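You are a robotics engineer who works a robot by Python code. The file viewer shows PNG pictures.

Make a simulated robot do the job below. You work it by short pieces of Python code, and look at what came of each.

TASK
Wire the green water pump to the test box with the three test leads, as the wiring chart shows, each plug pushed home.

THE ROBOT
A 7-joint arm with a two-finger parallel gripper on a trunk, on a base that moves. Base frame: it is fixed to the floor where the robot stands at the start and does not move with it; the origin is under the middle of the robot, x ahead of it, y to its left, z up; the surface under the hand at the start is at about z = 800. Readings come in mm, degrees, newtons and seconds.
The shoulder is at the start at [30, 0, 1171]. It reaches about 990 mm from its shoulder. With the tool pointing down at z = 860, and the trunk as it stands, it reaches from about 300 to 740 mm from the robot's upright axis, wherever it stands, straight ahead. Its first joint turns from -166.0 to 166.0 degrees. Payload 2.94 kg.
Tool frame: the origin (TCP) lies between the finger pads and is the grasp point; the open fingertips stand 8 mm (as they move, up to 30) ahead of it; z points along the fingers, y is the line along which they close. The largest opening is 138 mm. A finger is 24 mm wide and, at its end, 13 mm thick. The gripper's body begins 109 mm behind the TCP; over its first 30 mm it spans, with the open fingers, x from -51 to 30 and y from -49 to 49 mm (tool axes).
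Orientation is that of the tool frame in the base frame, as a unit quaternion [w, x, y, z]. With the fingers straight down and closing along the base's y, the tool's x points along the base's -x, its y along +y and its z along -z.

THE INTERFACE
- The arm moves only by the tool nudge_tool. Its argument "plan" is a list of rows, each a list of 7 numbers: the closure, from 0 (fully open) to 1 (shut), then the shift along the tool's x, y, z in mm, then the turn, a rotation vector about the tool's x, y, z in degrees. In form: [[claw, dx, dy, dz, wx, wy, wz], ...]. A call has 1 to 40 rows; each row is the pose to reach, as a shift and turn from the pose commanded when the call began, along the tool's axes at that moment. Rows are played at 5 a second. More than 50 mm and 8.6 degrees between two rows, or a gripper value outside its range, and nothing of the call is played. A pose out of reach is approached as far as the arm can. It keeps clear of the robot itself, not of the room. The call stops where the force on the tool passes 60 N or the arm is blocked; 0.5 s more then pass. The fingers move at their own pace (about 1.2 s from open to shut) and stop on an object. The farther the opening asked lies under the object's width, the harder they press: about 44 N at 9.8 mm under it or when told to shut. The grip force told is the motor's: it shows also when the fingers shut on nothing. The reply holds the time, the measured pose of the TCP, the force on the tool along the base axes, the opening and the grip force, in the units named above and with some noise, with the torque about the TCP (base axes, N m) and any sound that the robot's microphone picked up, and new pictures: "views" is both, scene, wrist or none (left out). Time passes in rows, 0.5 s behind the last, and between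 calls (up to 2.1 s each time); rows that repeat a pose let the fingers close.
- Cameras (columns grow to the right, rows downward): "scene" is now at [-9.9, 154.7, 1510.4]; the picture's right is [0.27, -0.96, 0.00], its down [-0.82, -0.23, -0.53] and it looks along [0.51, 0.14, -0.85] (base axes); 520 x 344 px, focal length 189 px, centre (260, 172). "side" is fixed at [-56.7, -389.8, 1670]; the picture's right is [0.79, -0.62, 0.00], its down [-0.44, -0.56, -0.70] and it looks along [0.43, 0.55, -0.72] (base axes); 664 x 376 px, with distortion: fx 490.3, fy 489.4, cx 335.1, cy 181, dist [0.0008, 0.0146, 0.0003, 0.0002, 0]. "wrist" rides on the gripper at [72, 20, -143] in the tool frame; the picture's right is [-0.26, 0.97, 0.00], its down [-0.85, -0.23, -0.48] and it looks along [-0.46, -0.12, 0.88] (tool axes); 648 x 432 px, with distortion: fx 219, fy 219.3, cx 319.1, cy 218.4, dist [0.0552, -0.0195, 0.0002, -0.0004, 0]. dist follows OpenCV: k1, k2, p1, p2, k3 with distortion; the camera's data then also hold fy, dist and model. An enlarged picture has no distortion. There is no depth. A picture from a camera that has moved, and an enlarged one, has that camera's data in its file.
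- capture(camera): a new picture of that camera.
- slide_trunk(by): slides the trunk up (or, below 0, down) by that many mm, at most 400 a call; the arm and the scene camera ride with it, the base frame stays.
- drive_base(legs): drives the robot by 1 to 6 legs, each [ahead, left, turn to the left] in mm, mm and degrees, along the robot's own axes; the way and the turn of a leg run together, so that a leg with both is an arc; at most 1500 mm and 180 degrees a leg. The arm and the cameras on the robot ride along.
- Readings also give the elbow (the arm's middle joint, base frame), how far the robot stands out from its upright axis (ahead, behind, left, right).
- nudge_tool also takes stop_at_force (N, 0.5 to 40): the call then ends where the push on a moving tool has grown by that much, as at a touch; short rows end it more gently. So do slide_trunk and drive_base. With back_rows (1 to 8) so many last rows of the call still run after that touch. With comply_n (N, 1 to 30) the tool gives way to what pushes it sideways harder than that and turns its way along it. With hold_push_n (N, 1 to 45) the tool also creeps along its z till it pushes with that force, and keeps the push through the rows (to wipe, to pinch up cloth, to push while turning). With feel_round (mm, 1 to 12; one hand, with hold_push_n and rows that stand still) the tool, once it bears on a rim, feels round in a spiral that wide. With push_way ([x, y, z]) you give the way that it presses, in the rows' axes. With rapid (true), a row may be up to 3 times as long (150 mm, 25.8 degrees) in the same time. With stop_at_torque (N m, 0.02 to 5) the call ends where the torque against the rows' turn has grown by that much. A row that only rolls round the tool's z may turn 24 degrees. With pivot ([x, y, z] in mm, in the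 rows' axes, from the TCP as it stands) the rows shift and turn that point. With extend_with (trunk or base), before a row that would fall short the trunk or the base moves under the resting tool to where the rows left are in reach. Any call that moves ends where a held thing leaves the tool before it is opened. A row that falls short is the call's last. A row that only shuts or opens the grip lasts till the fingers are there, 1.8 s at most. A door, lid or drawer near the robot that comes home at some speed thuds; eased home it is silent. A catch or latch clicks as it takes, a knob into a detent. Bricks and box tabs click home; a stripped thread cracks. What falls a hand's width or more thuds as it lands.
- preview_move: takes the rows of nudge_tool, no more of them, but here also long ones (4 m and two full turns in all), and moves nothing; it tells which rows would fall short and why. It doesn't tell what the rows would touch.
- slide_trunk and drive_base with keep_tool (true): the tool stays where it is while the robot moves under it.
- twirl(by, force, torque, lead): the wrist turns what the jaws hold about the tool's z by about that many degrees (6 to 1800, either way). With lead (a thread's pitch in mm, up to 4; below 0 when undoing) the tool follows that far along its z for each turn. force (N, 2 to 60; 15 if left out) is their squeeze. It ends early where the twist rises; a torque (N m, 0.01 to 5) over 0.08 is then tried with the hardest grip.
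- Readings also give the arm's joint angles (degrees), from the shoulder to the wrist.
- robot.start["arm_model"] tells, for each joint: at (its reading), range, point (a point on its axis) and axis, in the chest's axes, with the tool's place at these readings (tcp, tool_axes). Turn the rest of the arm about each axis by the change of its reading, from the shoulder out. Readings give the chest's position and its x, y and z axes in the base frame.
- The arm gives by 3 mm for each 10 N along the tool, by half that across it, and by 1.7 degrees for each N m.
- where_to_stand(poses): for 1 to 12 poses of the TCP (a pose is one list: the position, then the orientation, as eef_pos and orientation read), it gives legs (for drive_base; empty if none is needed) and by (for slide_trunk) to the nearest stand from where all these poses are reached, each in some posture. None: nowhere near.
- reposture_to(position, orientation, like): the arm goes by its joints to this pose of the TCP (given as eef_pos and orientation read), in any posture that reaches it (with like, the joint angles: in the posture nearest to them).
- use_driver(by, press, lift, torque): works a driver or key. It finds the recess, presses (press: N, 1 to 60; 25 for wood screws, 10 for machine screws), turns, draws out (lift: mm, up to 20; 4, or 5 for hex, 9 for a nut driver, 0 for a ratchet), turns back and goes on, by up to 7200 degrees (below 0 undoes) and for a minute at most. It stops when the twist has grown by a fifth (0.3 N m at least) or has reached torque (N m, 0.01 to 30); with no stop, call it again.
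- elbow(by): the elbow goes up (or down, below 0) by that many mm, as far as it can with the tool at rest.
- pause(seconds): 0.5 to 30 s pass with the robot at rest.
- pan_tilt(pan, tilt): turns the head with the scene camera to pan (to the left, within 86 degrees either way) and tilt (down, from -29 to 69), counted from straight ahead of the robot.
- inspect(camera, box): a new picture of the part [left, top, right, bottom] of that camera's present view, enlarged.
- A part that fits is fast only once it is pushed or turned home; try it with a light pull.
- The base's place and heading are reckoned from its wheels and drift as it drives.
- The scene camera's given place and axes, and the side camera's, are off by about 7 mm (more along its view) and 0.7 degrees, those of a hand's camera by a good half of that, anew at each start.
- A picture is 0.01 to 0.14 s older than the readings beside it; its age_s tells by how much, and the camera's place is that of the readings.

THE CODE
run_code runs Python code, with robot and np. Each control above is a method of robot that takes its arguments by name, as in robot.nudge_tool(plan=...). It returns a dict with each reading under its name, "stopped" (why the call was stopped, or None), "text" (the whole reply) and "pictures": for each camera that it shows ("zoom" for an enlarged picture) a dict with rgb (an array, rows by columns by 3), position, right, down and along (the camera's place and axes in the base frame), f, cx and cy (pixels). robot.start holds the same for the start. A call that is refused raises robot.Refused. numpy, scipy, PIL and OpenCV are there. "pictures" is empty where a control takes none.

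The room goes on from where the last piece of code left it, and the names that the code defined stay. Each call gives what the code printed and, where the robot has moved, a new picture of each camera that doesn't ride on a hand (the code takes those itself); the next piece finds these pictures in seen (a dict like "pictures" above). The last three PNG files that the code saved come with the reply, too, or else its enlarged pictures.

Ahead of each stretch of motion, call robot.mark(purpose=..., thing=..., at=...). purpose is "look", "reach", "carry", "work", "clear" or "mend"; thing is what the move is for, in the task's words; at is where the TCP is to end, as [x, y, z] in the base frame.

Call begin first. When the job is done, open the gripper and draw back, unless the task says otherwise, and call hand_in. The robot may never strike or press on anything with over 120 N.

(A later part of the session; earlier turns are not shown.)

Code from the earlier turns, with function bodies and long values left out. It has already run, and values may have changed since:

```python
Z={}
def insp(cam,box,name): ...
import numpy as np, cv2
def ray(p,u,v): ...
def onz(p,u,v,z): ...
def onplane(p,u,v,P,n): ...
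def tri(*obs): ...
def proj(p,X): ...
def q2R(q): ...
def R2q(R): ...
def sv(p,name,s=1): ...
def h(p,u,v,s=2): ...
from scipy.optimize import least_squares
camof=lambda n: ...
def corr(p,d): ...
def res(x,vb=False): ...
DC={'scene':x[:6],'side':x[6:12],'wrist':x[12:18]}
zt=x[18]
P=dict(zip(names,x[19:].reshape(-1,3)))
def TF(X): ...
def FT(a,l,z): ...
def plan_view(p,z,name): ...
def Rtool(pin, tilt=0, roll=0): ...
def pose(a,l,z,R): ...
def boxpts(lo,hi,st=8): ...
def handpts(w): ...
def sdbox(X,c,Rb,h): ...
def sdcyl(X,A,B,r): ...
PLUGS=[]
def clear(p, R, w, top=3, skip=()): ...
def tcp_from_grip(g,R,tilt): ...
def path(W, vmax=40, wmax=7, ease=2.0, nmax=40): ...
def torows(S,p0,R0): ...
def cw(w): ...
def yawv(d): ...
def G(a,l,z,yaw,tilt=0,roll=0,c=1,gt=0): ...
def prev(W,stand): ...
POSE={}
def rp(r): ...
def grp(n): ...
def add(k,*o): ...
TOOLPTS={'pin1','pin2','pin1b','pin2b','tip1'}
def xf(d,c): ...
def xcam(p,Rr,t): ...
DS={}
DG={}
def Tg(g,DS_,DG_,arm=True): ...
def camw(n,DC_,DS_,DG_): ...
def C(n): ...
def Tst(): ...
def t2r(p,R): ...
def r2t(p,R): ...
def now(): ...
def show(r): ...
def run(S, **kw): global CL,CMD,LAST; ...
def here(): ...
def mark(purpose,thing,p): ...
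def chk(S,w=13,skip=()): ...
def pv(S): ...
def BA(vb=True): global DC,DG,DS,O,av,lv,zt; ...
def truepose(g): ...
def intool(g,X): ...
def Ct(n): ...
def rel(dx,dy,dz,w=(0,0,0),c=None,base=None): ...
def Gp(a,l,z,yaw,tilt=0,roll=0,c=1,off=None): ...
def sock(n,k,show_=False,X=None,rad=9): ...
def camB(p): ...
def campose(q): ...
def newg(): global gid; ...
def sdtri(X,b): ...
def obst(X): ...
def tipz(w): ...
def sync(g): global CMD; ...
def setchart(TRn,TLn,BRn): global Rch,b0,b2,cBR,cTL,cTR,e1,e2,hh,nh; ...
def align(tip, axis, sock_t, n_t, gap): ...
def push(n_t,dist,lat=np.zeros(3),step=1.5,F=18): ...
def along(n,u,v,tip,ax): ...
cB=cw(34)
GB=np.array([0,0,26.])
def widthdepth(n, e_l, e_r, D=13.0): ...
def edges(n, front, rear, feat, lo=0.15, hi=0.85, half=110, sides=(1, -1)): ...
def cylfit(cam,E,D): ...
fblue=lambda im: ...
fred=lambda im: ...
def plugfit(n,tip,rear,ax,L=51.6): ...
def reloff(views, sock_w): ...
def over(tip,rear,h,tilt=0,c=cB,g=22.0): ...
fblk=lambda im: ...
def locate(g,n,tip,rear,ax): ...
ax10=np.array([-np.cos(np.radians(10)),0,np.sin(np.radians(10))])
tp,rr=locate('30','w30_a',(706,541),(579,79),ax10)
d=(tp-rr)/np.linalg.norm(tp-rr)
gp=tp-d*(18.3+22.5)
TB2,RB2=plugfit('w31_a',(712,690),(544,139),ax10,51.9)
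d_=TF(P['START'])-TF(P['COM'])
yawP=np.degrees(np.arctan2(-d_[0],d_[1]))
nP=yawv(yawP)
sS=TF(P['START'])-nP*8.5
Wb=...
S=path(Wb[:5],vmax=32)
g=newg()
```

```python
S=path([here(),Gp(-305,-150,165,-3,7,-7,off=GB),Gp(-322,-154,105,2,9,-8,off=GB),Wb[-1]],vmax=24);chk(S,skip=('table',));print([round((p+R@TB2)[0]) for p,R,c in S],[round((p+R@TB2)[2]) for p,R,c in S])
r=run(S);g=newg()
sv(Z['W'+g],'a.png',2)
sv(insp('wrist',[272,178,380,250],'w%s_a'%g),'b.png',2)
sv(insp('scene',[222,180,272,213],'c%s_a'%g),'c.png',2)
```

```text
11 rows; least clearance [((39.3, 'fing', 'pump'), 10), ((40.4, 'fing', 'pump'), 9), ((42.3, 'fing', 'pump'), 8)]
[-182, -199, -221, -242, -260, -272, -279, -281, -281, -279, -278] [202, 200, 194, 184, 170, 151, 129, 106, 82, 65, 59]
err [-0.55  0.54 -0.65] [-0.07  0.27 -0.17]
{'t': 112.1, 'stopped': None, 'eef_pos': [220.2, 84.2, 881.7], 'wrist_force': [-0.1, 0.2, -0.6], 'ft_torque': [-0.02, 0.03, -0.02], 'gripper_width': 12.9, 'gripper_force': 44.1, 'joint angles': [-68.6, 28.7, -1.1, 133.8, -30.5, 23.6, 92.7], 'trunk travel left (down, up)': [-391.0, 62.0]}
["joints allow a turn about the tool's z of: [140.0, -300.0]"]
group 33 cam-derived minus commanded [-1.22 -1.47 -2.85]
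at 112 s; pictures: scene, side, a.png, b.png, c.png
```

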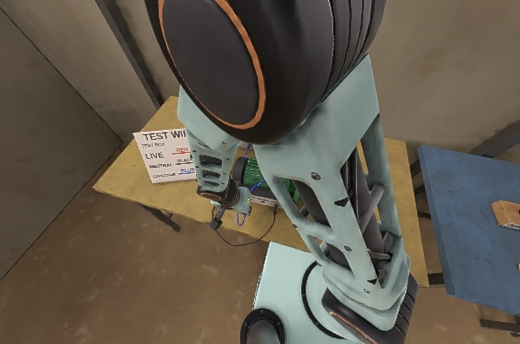

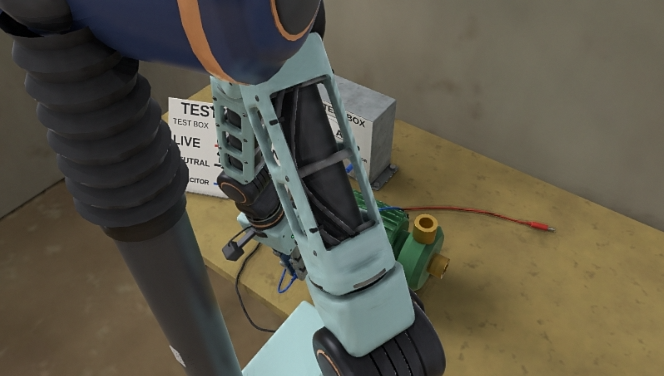

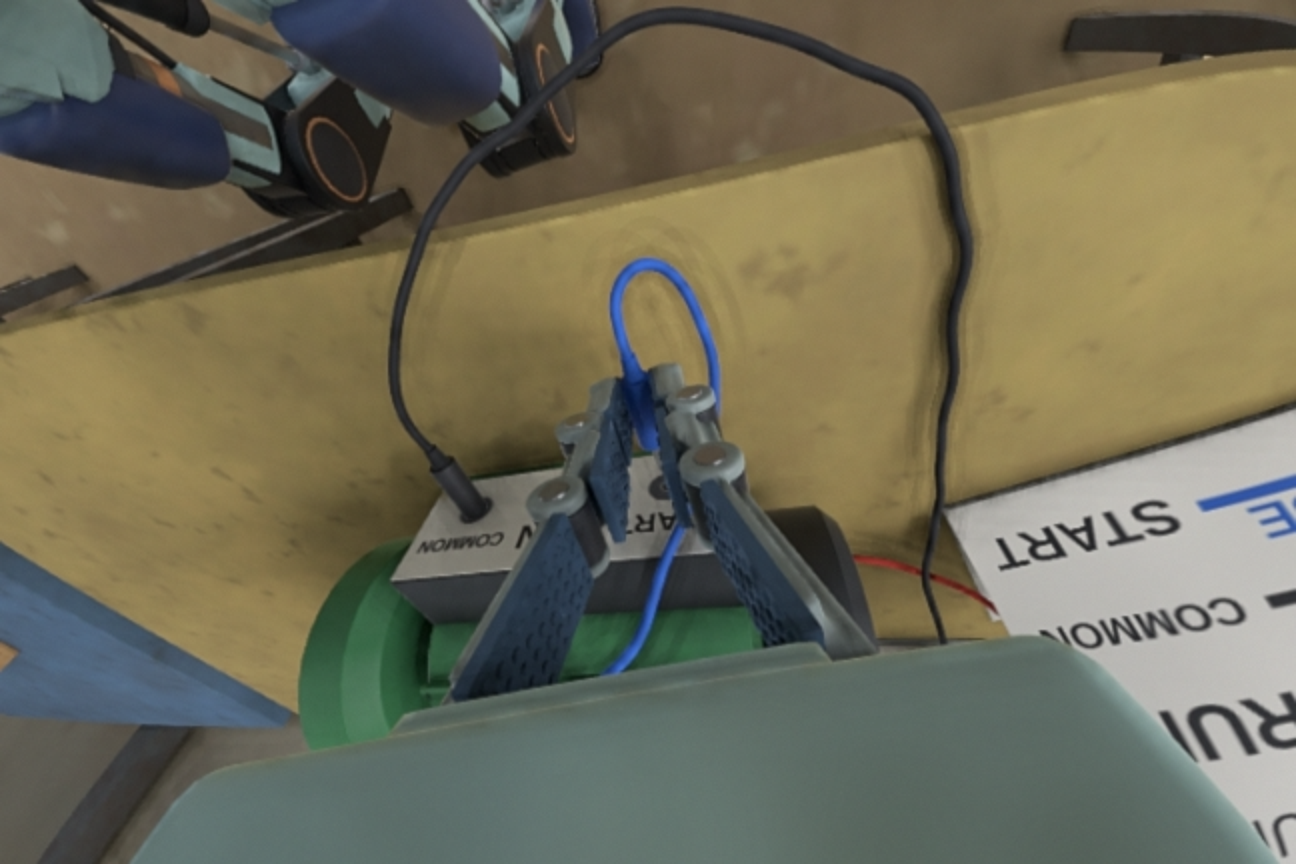

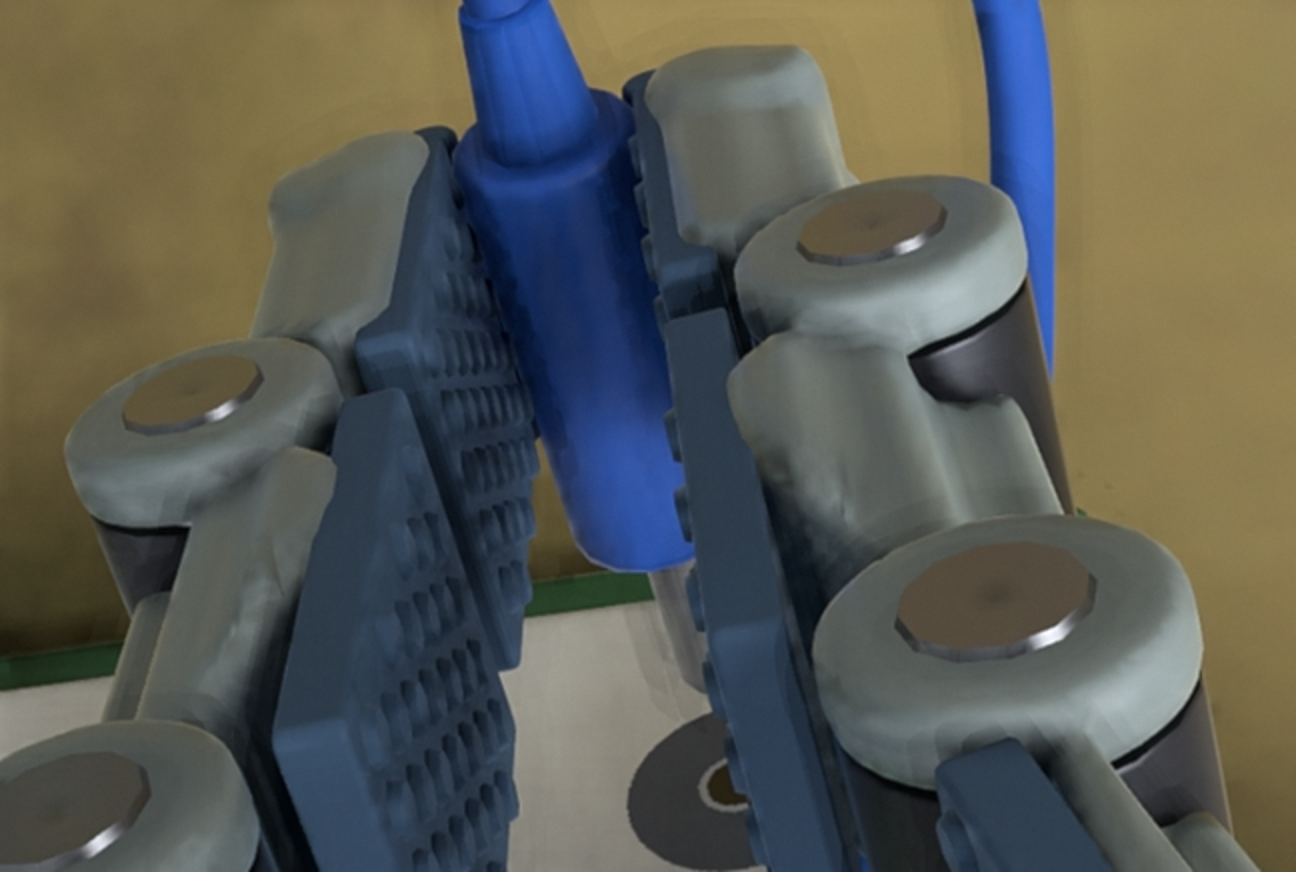

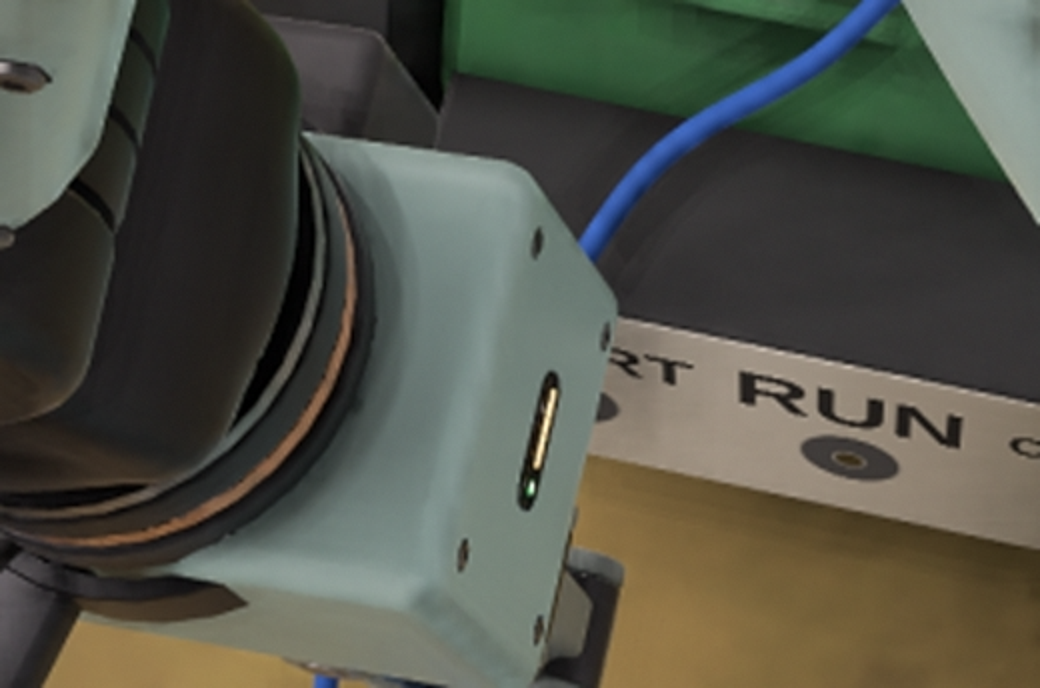

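```python
sv(insp('wrist',[185,215,335,315],'w33_b'),'a.png',2)
sv(insp('side',[245,235,355,297],'s33_a'),'b.png',2)
for k in('pTR','pBR','COM'): print(k,proj(C('w33_b'),P[k])*2)
```

```text
pTR [ 99.17 663.81]
pBR [337.9  250.49]
COM [460.88 360.32]
at 112 s; pictures: a.png, b.png
```

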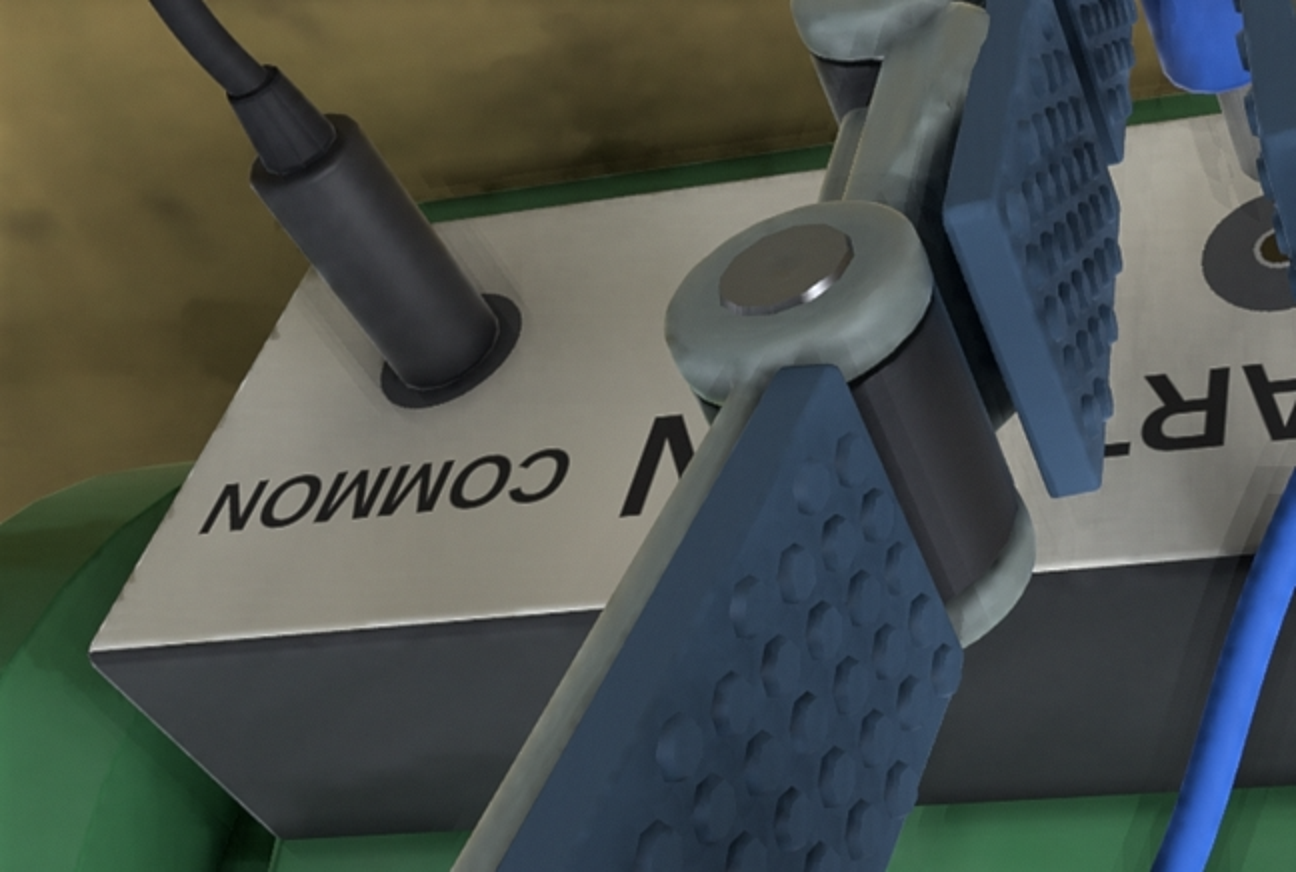

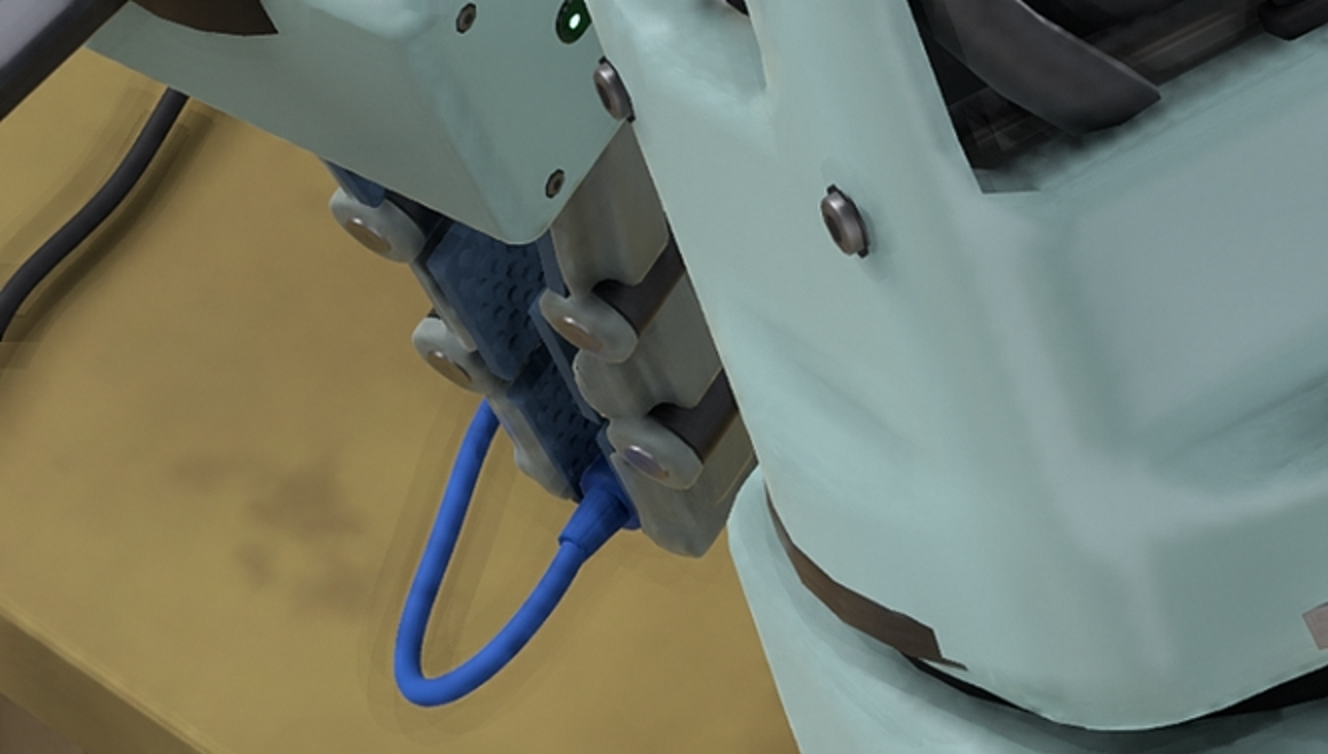

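```python
def localfit(g,obs):
    def res(x,vb=False):
        G_={g:x};r=list(x/np.array([2.5]*3+[.2]*3));Rr,t=Tg(g,DS,G_)
        for k,n,u,v,w in obs:
            p=camw(n,DC,DS,G_);X=P[k]
            if k in TOOLPTS: X=Rr@(POSE[g][0]+POSE[g][1]@X)+t
            e=(proj(p,X)-[u/2-.25,v/2-.25])/p['f']*np.linalg.norm(X-p['position']);r+=list(e/w)
            if vb: print(k,n,e)
        return np.array(r)
    s=least_squares(res,np.zeros(6));res(s.x,True);DG[g]=s.x;print('DG',s.x);sync(g)
ob=[('START','w33_a',734,785,.15),('COM','w33_b',452,349,.3),('pTR','w33_b',90,655,.6),('q1','s33_a',449,369,.6),('q1b','s33_a',367,236,.6),('q2','s33_a',645,464,.6),('q2b','s33_a',579,333,.6)]
localfit('33',ob[:3]);p,R,_=here();print('wrist only',p+R@TB2-TF(P['START']))
localfit('33',ob)
TB2,RB2=plugfit('w33_a',(712,690),(545,139),ax10,51.9);print(TB2)
tg=align(TB2,ax10+[0,-.007,0],TF(P['START']),nP,2.2)
```

```text
START w33_a [0.03 0.05]
COM w33_b [-0.09 -0.01]
pTR w33_b [ 0.04 -0.5 ]
DG [ 0.73  1.74  1.37  0.12  0.01 -0.12]
wrist only [-9.04 -0.31 -1.78]
START w33_a [0.23 0.05]
COM w33_b [-0.35 -0.04]
pTR w33_b [-0.46 -0.34]
q1 s33_a [-0.37 -0.3 ]
q1b s33_a [-0.32 -0.24]
q2 s33_a [-0.46 -0.63]
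q2b s33_a [-0.36  0.13]
DG [ 1.43  1.55  0.64  0.13 -0.07 -0.07]
[-40.31  -0.11  31.73]
turn [ 0.01 -0.23  0.68] tip-socket now [-8.32 -0.67 -2.51]
at 112 s; pictures: none, as the robot has not moved
```

```python
tg=(tg[0]+np.array([-.2,-.1,-.25]),tg[1],tg[2])
S=path([here(),tg],vmax=3,ease=1)+[tg]
mark('work','blue test lead',tg[0]+nP*20);r=run(S);g=newg()
sv(insp('wrist',[272,178,380,250],'w%s_a'%g),'a.png',2)
sv(insp('wrist',[185,215,335,315],'w%s_b'%g),'b.png',2)
sv(insp('side',[245,235,355,297],'s%s_a'%g),'c.png',2)
```

```text
err [ 0.33 -0.98  0.68] [-0.2  -0.24  0.27]
{'t': 113.1, 'stopped': None, 'eef_pos': [226.9, 84.3, 882.9], 'wrist_force': [-0.4, -0.1, 0.0], 'ft_torque': [-0.02, -0.01, -0.02], 'gripper_width': 12.9, 'gripper_force': 43.6, 'joint angles': [-68.2, 28.6, -1.5, 133.6, -31.2, 23.6, 91.7], 'trunk travel left (down, up)': [-391.0, 62.0]}
["joints allow a turn about the tool's z of: [140.0, -300.0]"]
group 34 cam-derived minus commanded [-0.83 -0.8  -1.12]
at 113 s; pictures: scene, side, a.png, b.png, c.png
```

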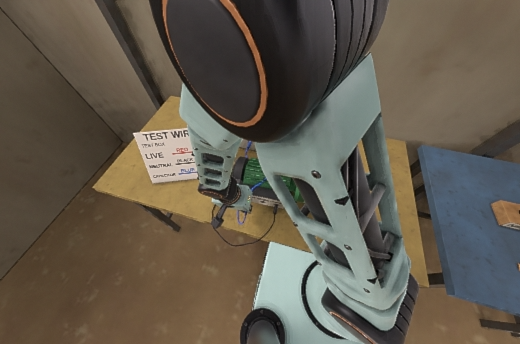

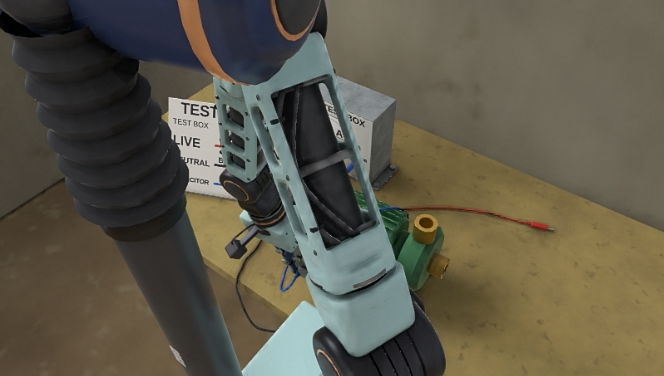

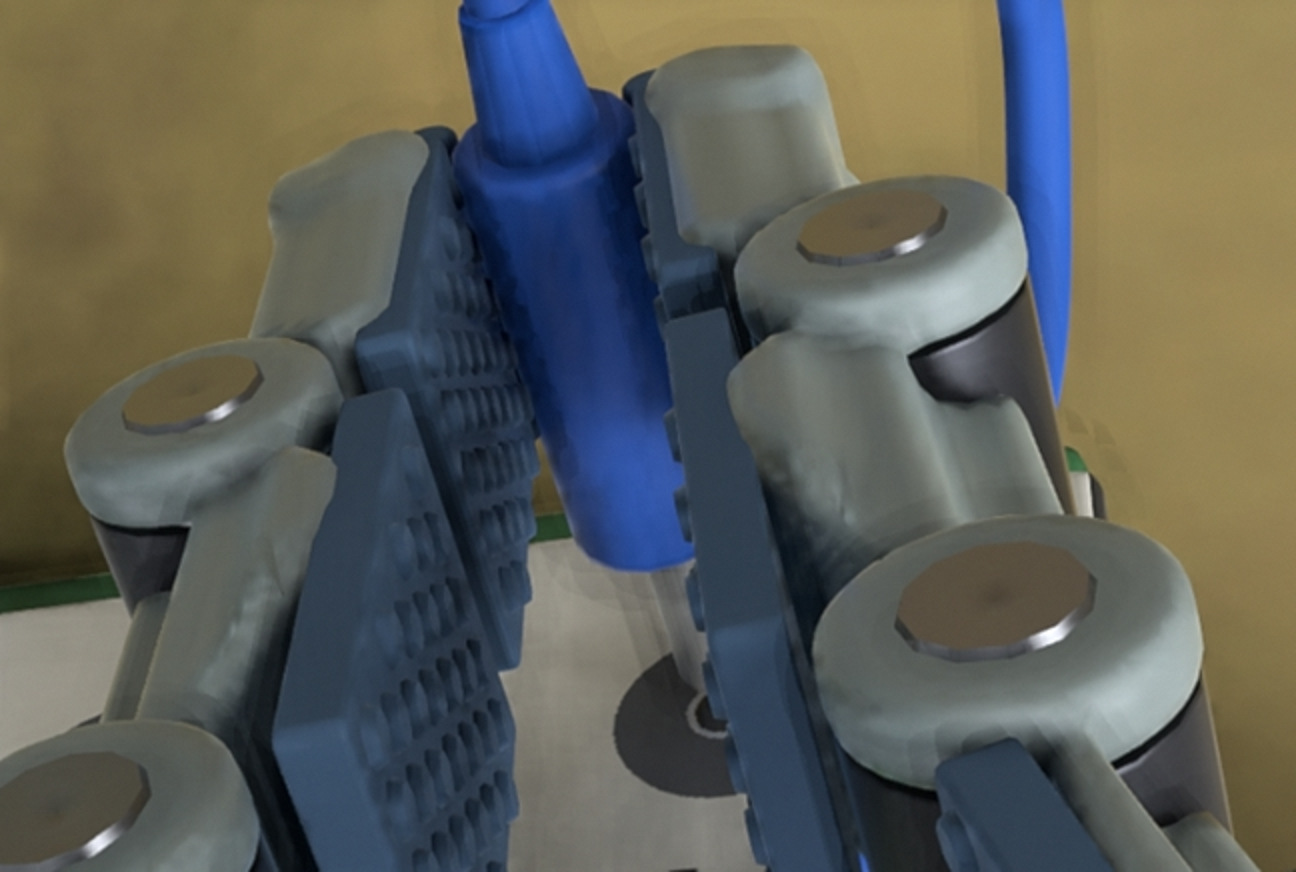

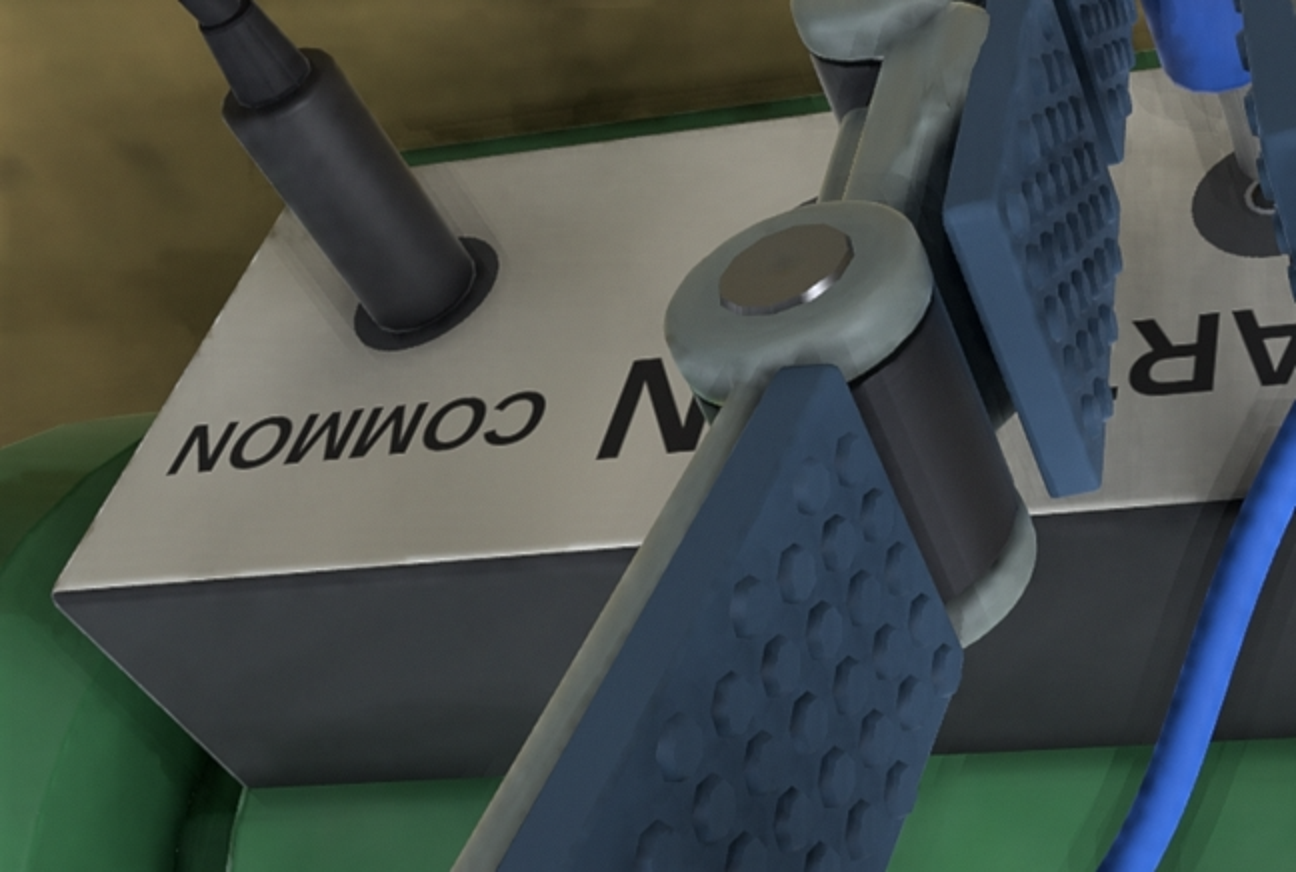

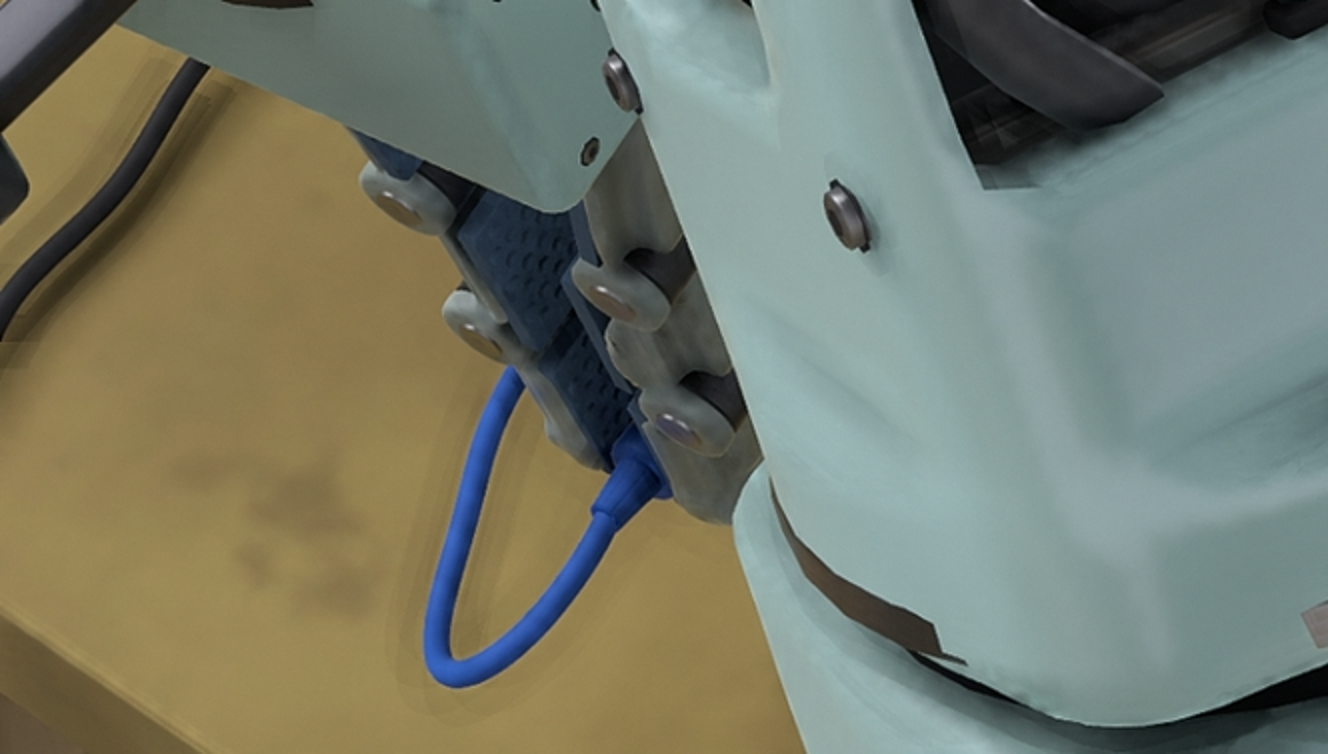

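```python
ob=[('START','w34_a',721,712,.15),('COM','w34_b',427,292,.3),('pTR','w34_b',53,596,.6),('q1','s34_a',480,341,.6),('q1b','s34_a',398,208,.6),('q2','s34_a',677,432,.6),('q2b','s34_a',611,303,.6)]
localfit('34',ob[:3]);p,R,_=here();ea=p+R@TB2-TF(P['START'])
localfit('34',ob);p,R,_=here();eb=p+R@TB2-TF(P['START']);print(ea,eb)
e=(ea+eb)/2;lat=-(e-nP*(e@nP));print(lat)
if np.linalg.norm(lat)<1.3:
    r=push(nP,-(e@nP)+27,lat=lat,step=2.0,F=21)
    g=newg()
    sv(insp('wrist',[272,178,380,250],'w%s_a'%g),'a.png',2)
    sv(Z['W'+g],'b.png',2)
```

```text
START w34_a [0.02 0.04]
COM w34_b [-0.12  0.02]
pTR w34_b [ 0.14 -0.48]
DG [ 1.02  0.53  1.07  0.09  0.   -0.09]
START w34_a [0.24 0.02]
COM w34_b [-0.39  0.01]
pTR w34_b [-0.4 -0.3]
q1 s34_a [-0.53 -0.3 ]
q1b s34_a [-0.45 -0.06]
q2 s34_a [-0.43 -0.58]
q2b s34_a [-0.27  0.01]
DG [ 1.8   0.38  0.28  0.08 -0.05 -0.08]
[-2.28 -0.39 -0.27] [-1.55 -0.75 -1.01]
[-0.03  0.46  0.64]
err [-10.48  -2.31   2.27] [-0.62  0.7  -0.17]
{'t': 116.9, 'stopped': "stopped in row 16: the force on the tool changed by as much as was asked; the commanded pose now lies on the row's line, as far along as the tool got", 'eef_pos': [244.2, 92.6, 884.3], 'wrist_force': [-3.2, -1.3, 2.6], 'ft_torque': [-0.03, 0.04, -0.08], 'gripper_width': 12.9, 'gripper_force': 44.1, 'joint angles': [-63.6, 29.2, -0.1, 131.3, -29.7, 24.9, 86.6], 'trunk travel left (down, up)': [-391.0, 63.0]}
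["joints allow a turn about the tool's z of: [150.0, -290.0]", 'heard: snap', "stopped in row 16: the force on the tool changed by as much as was asked; the commanded pose now lies on the row's line, as far along as the tool got"]
moved [18.89  3.35  1.4 ] force [-3.43 -0.39  2.6 ]
group 35 cam-derived minus commanded [-0.7  -0.51 -1.22]
at 117 s; pictures: scene, side, a.png, b.png
```

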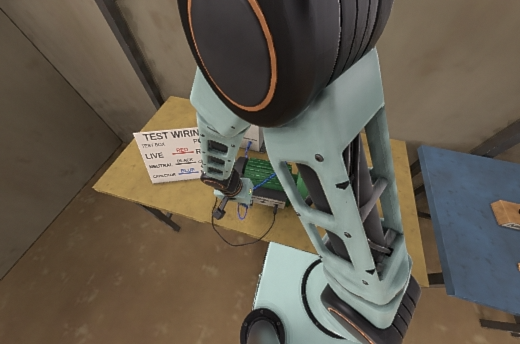

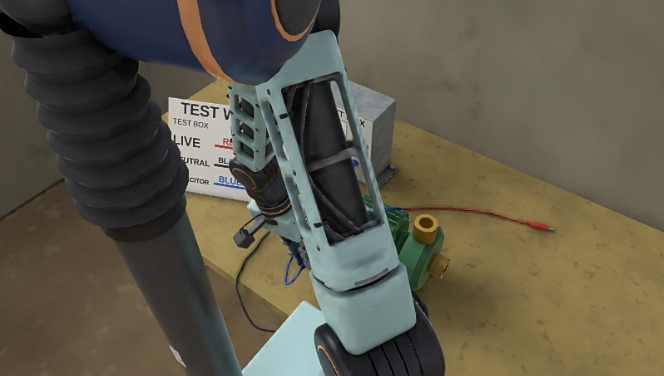

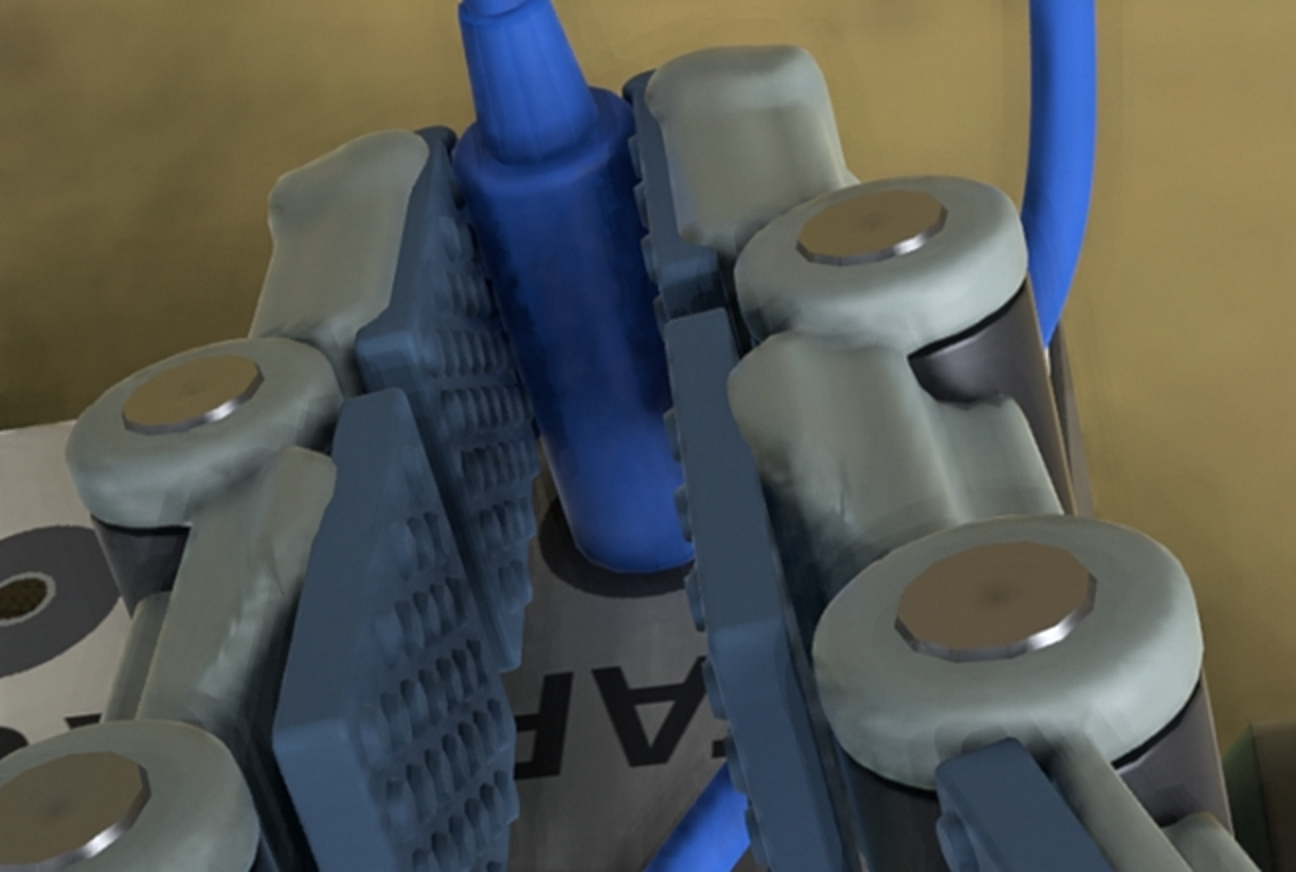

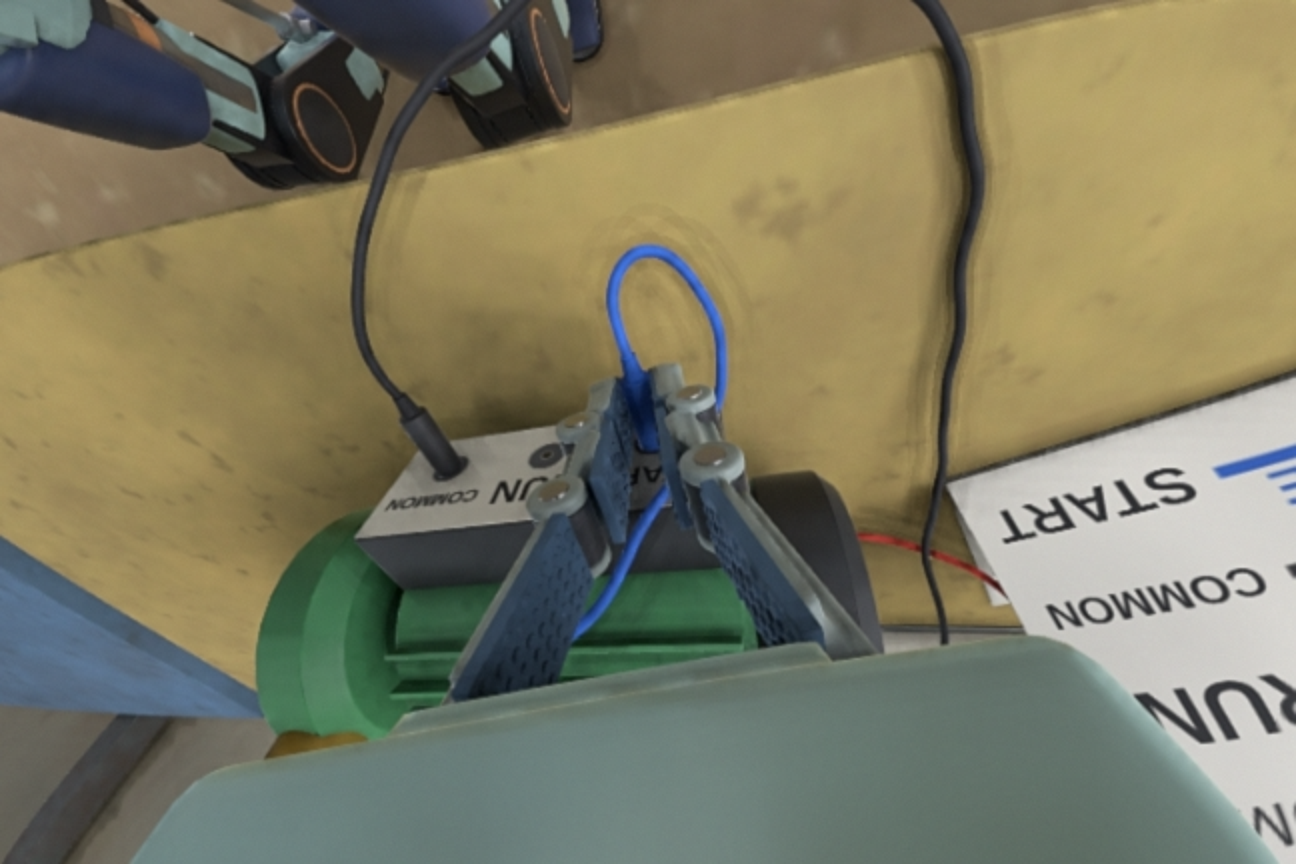

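```python
r=push(nP,-3.8,step=1.9,F=None);g=newg()
sv(insp('wrist',[272,178,380,250],'w%s_a'%g),'a.png',1)
sv(insp('side',[490,195,600,257],'s%s_a'%g),'b.png',2)
```

```text
err [ 3.48  1.06 -0.1 ] [ 0.39 -0.27  0.16]
{'t': 117.8, 'stopped': None, 'eef_pos': [244.1, 92.4, 884.2], 'wrist_force': [5.3, 2.2, -1.1], 'ft_torque': [0.03, -0.1, -0.02], 'gripper_width': 12.9, 'gripper_force': 43.2, 'joint angles': [-64.3, 29.0, -0.6, 131.6, -30.2, 24.5, 87.3], 'trunk travel left (down, up)': [-391.0, 63.0]}
['mean force: [5.2, 1.52, -0.83]', "joints allow a turn about the tool's z of: [150.0, -290.0]"]
moved [-0.15 -0.17 -0.1 ] force [ 5.42  0.07 -0.83]
group 36 cam-derived minus commanded [ 4.62  0.8  -1.01]
at 118 s; pictures: scene, side, a.png, b.png
```

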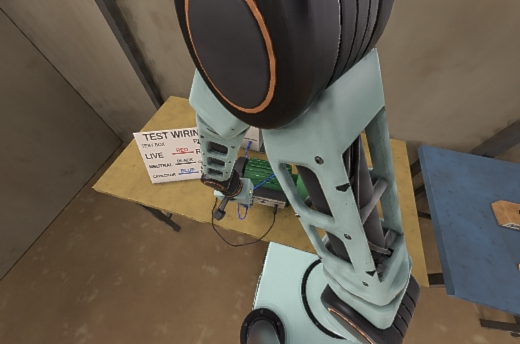

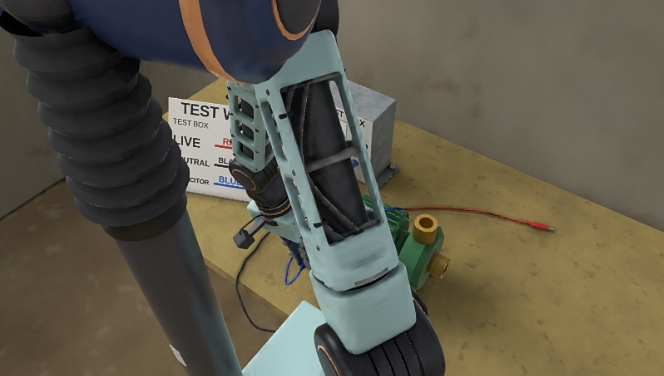

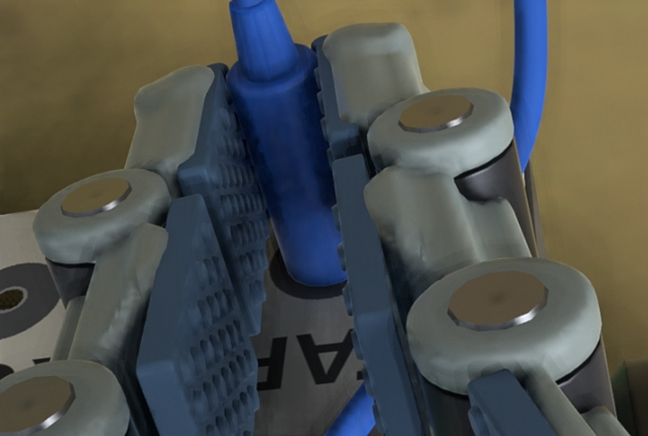

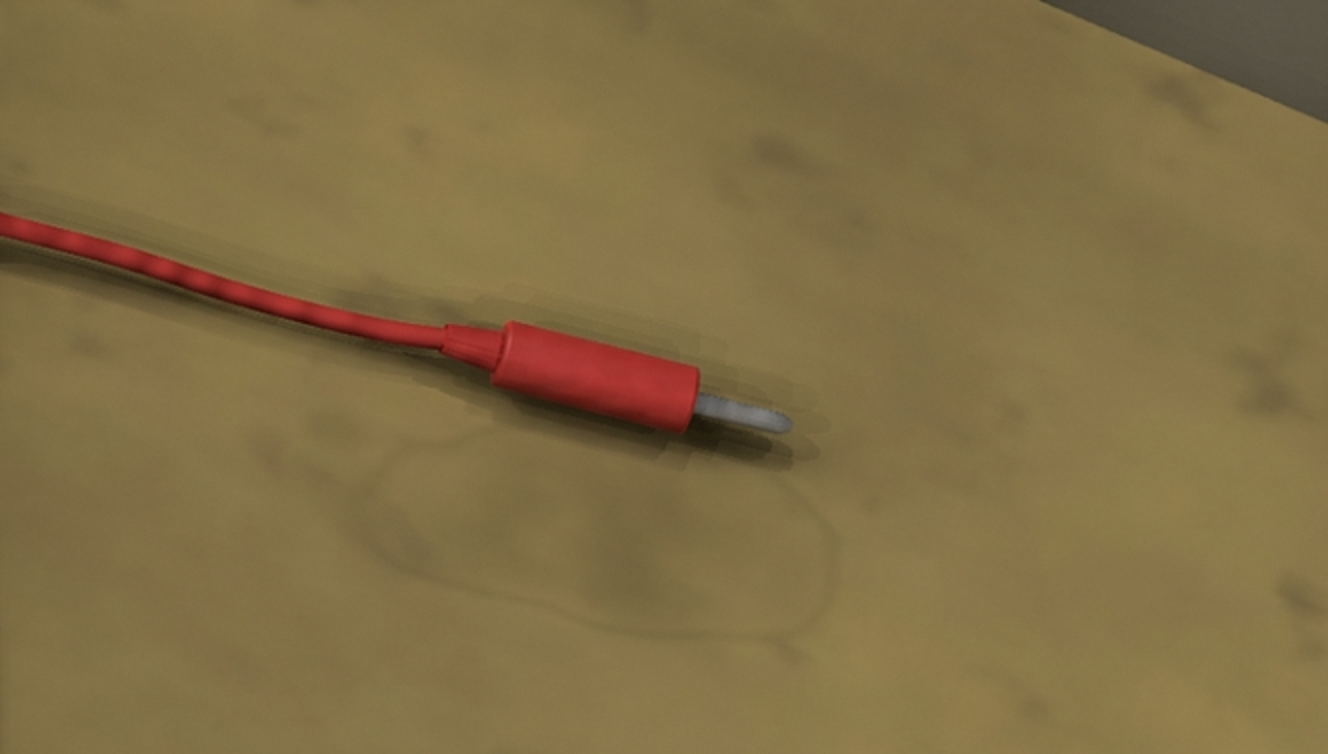

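```python
cs=C('s36_a');zp=zt+6.45
rt,rr_=TF(onz(cs,793/2,424/2,zp)),TF(onz(cs,502/2,354/2,zp));print(rt,rr_)
h0=here();p1=(h0[0]+nP*3.5,h0[1],cw(27))
W=[p1,rel(0,0,-75,base=p1),Gp(-275,-165,215,-6,6,-4,c=cB),Gp(-70,-320,235,-38,2,0,c=cB),Gp(95,-470,140,-66,0,0,c=cB),over(rt,rr_,52)]
S=[(p1[0],p1[1],1.0),p1,p1]+path(W,vmax=36,wmax=7.5);chk(S[3:],34);pv(S)
mark('clear','blue test lead',W[1][0]);r=run(S[:7])
S2=path([here()]+W[2:],vmax=38,wmax=7.5);chk(S2,34)
mark('reach','red test lead',W[-1][0]);r=run(S2);g=newg()
sv(insp('wrist',[262,155,382,235],'w%s_a'%g),'a.png',2)
sv(insp('scene',[200,115,350,235],'c%s_a'%g),'b.png',2)
```

```text
[ 127.2  -526.5     6.45] [ 112.03 -477.16    6.45]
24 rows; least clearance [((17.2, 'fing', 'pump'), 0), ((23.4, 'fing', 'pump'), 1), ((36.7, 'fing', 'pump'), 2)]
every row is in reach
err [ 3.13 -2.26 -0.96] [0.26 0.05 0.56]
{'t': 120.0, 'stopped': None, 'eef_pos': [237.2, 94.7, 985.6], 'wrist_force': [-0.1, 0.4, -0.1], 'ft_torque': [0.0, 0.0, 0.01], 'gripper_width': 29.5, 'gripper_force': 0.1, 'joint angles': [-58.8, 13.6, 5.9, 129.7, -19.2, 40.6, 76.2], 'trunk travel left (down, up)': [-391.0, 63.0]}
["joints allow a turn about the tool's z of: [10.0, -290.0]"]
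20 rows; least clearance [((48.1, 'fing', 'pump'), 7), ((49.1, 'fing', 'table'), 19), ((51.2, 'fing', 'pump'), 6)]
err [ 3.9   2.66 -0.01] [0.14 0.05 0.46]
{'t': 124.9, 'stopped': None, 'eef_pos': [739.2, -113.4, 877.5], 'wrist_force': [-1.2, -0.2, 1.2], 'ft_torque': [0.0, 0.0, 0.0], 'gripper_width': 34.5, 'gripper_force': 0.1, 'joint angles': [1.5, 58.1, -6.4, 69.4, 7.0, 53.0, 63.3], 'trunk travel left (down, up)': [-391.0, 63.0]}
["joints allow a turn about the tool's z of: [130.0, -270.0]"]
group 37 cam-derived minus commanded [ 2.56  3.51 -1.8 ]
at 125 s; pictures: scene, side, a.png, b.png
```

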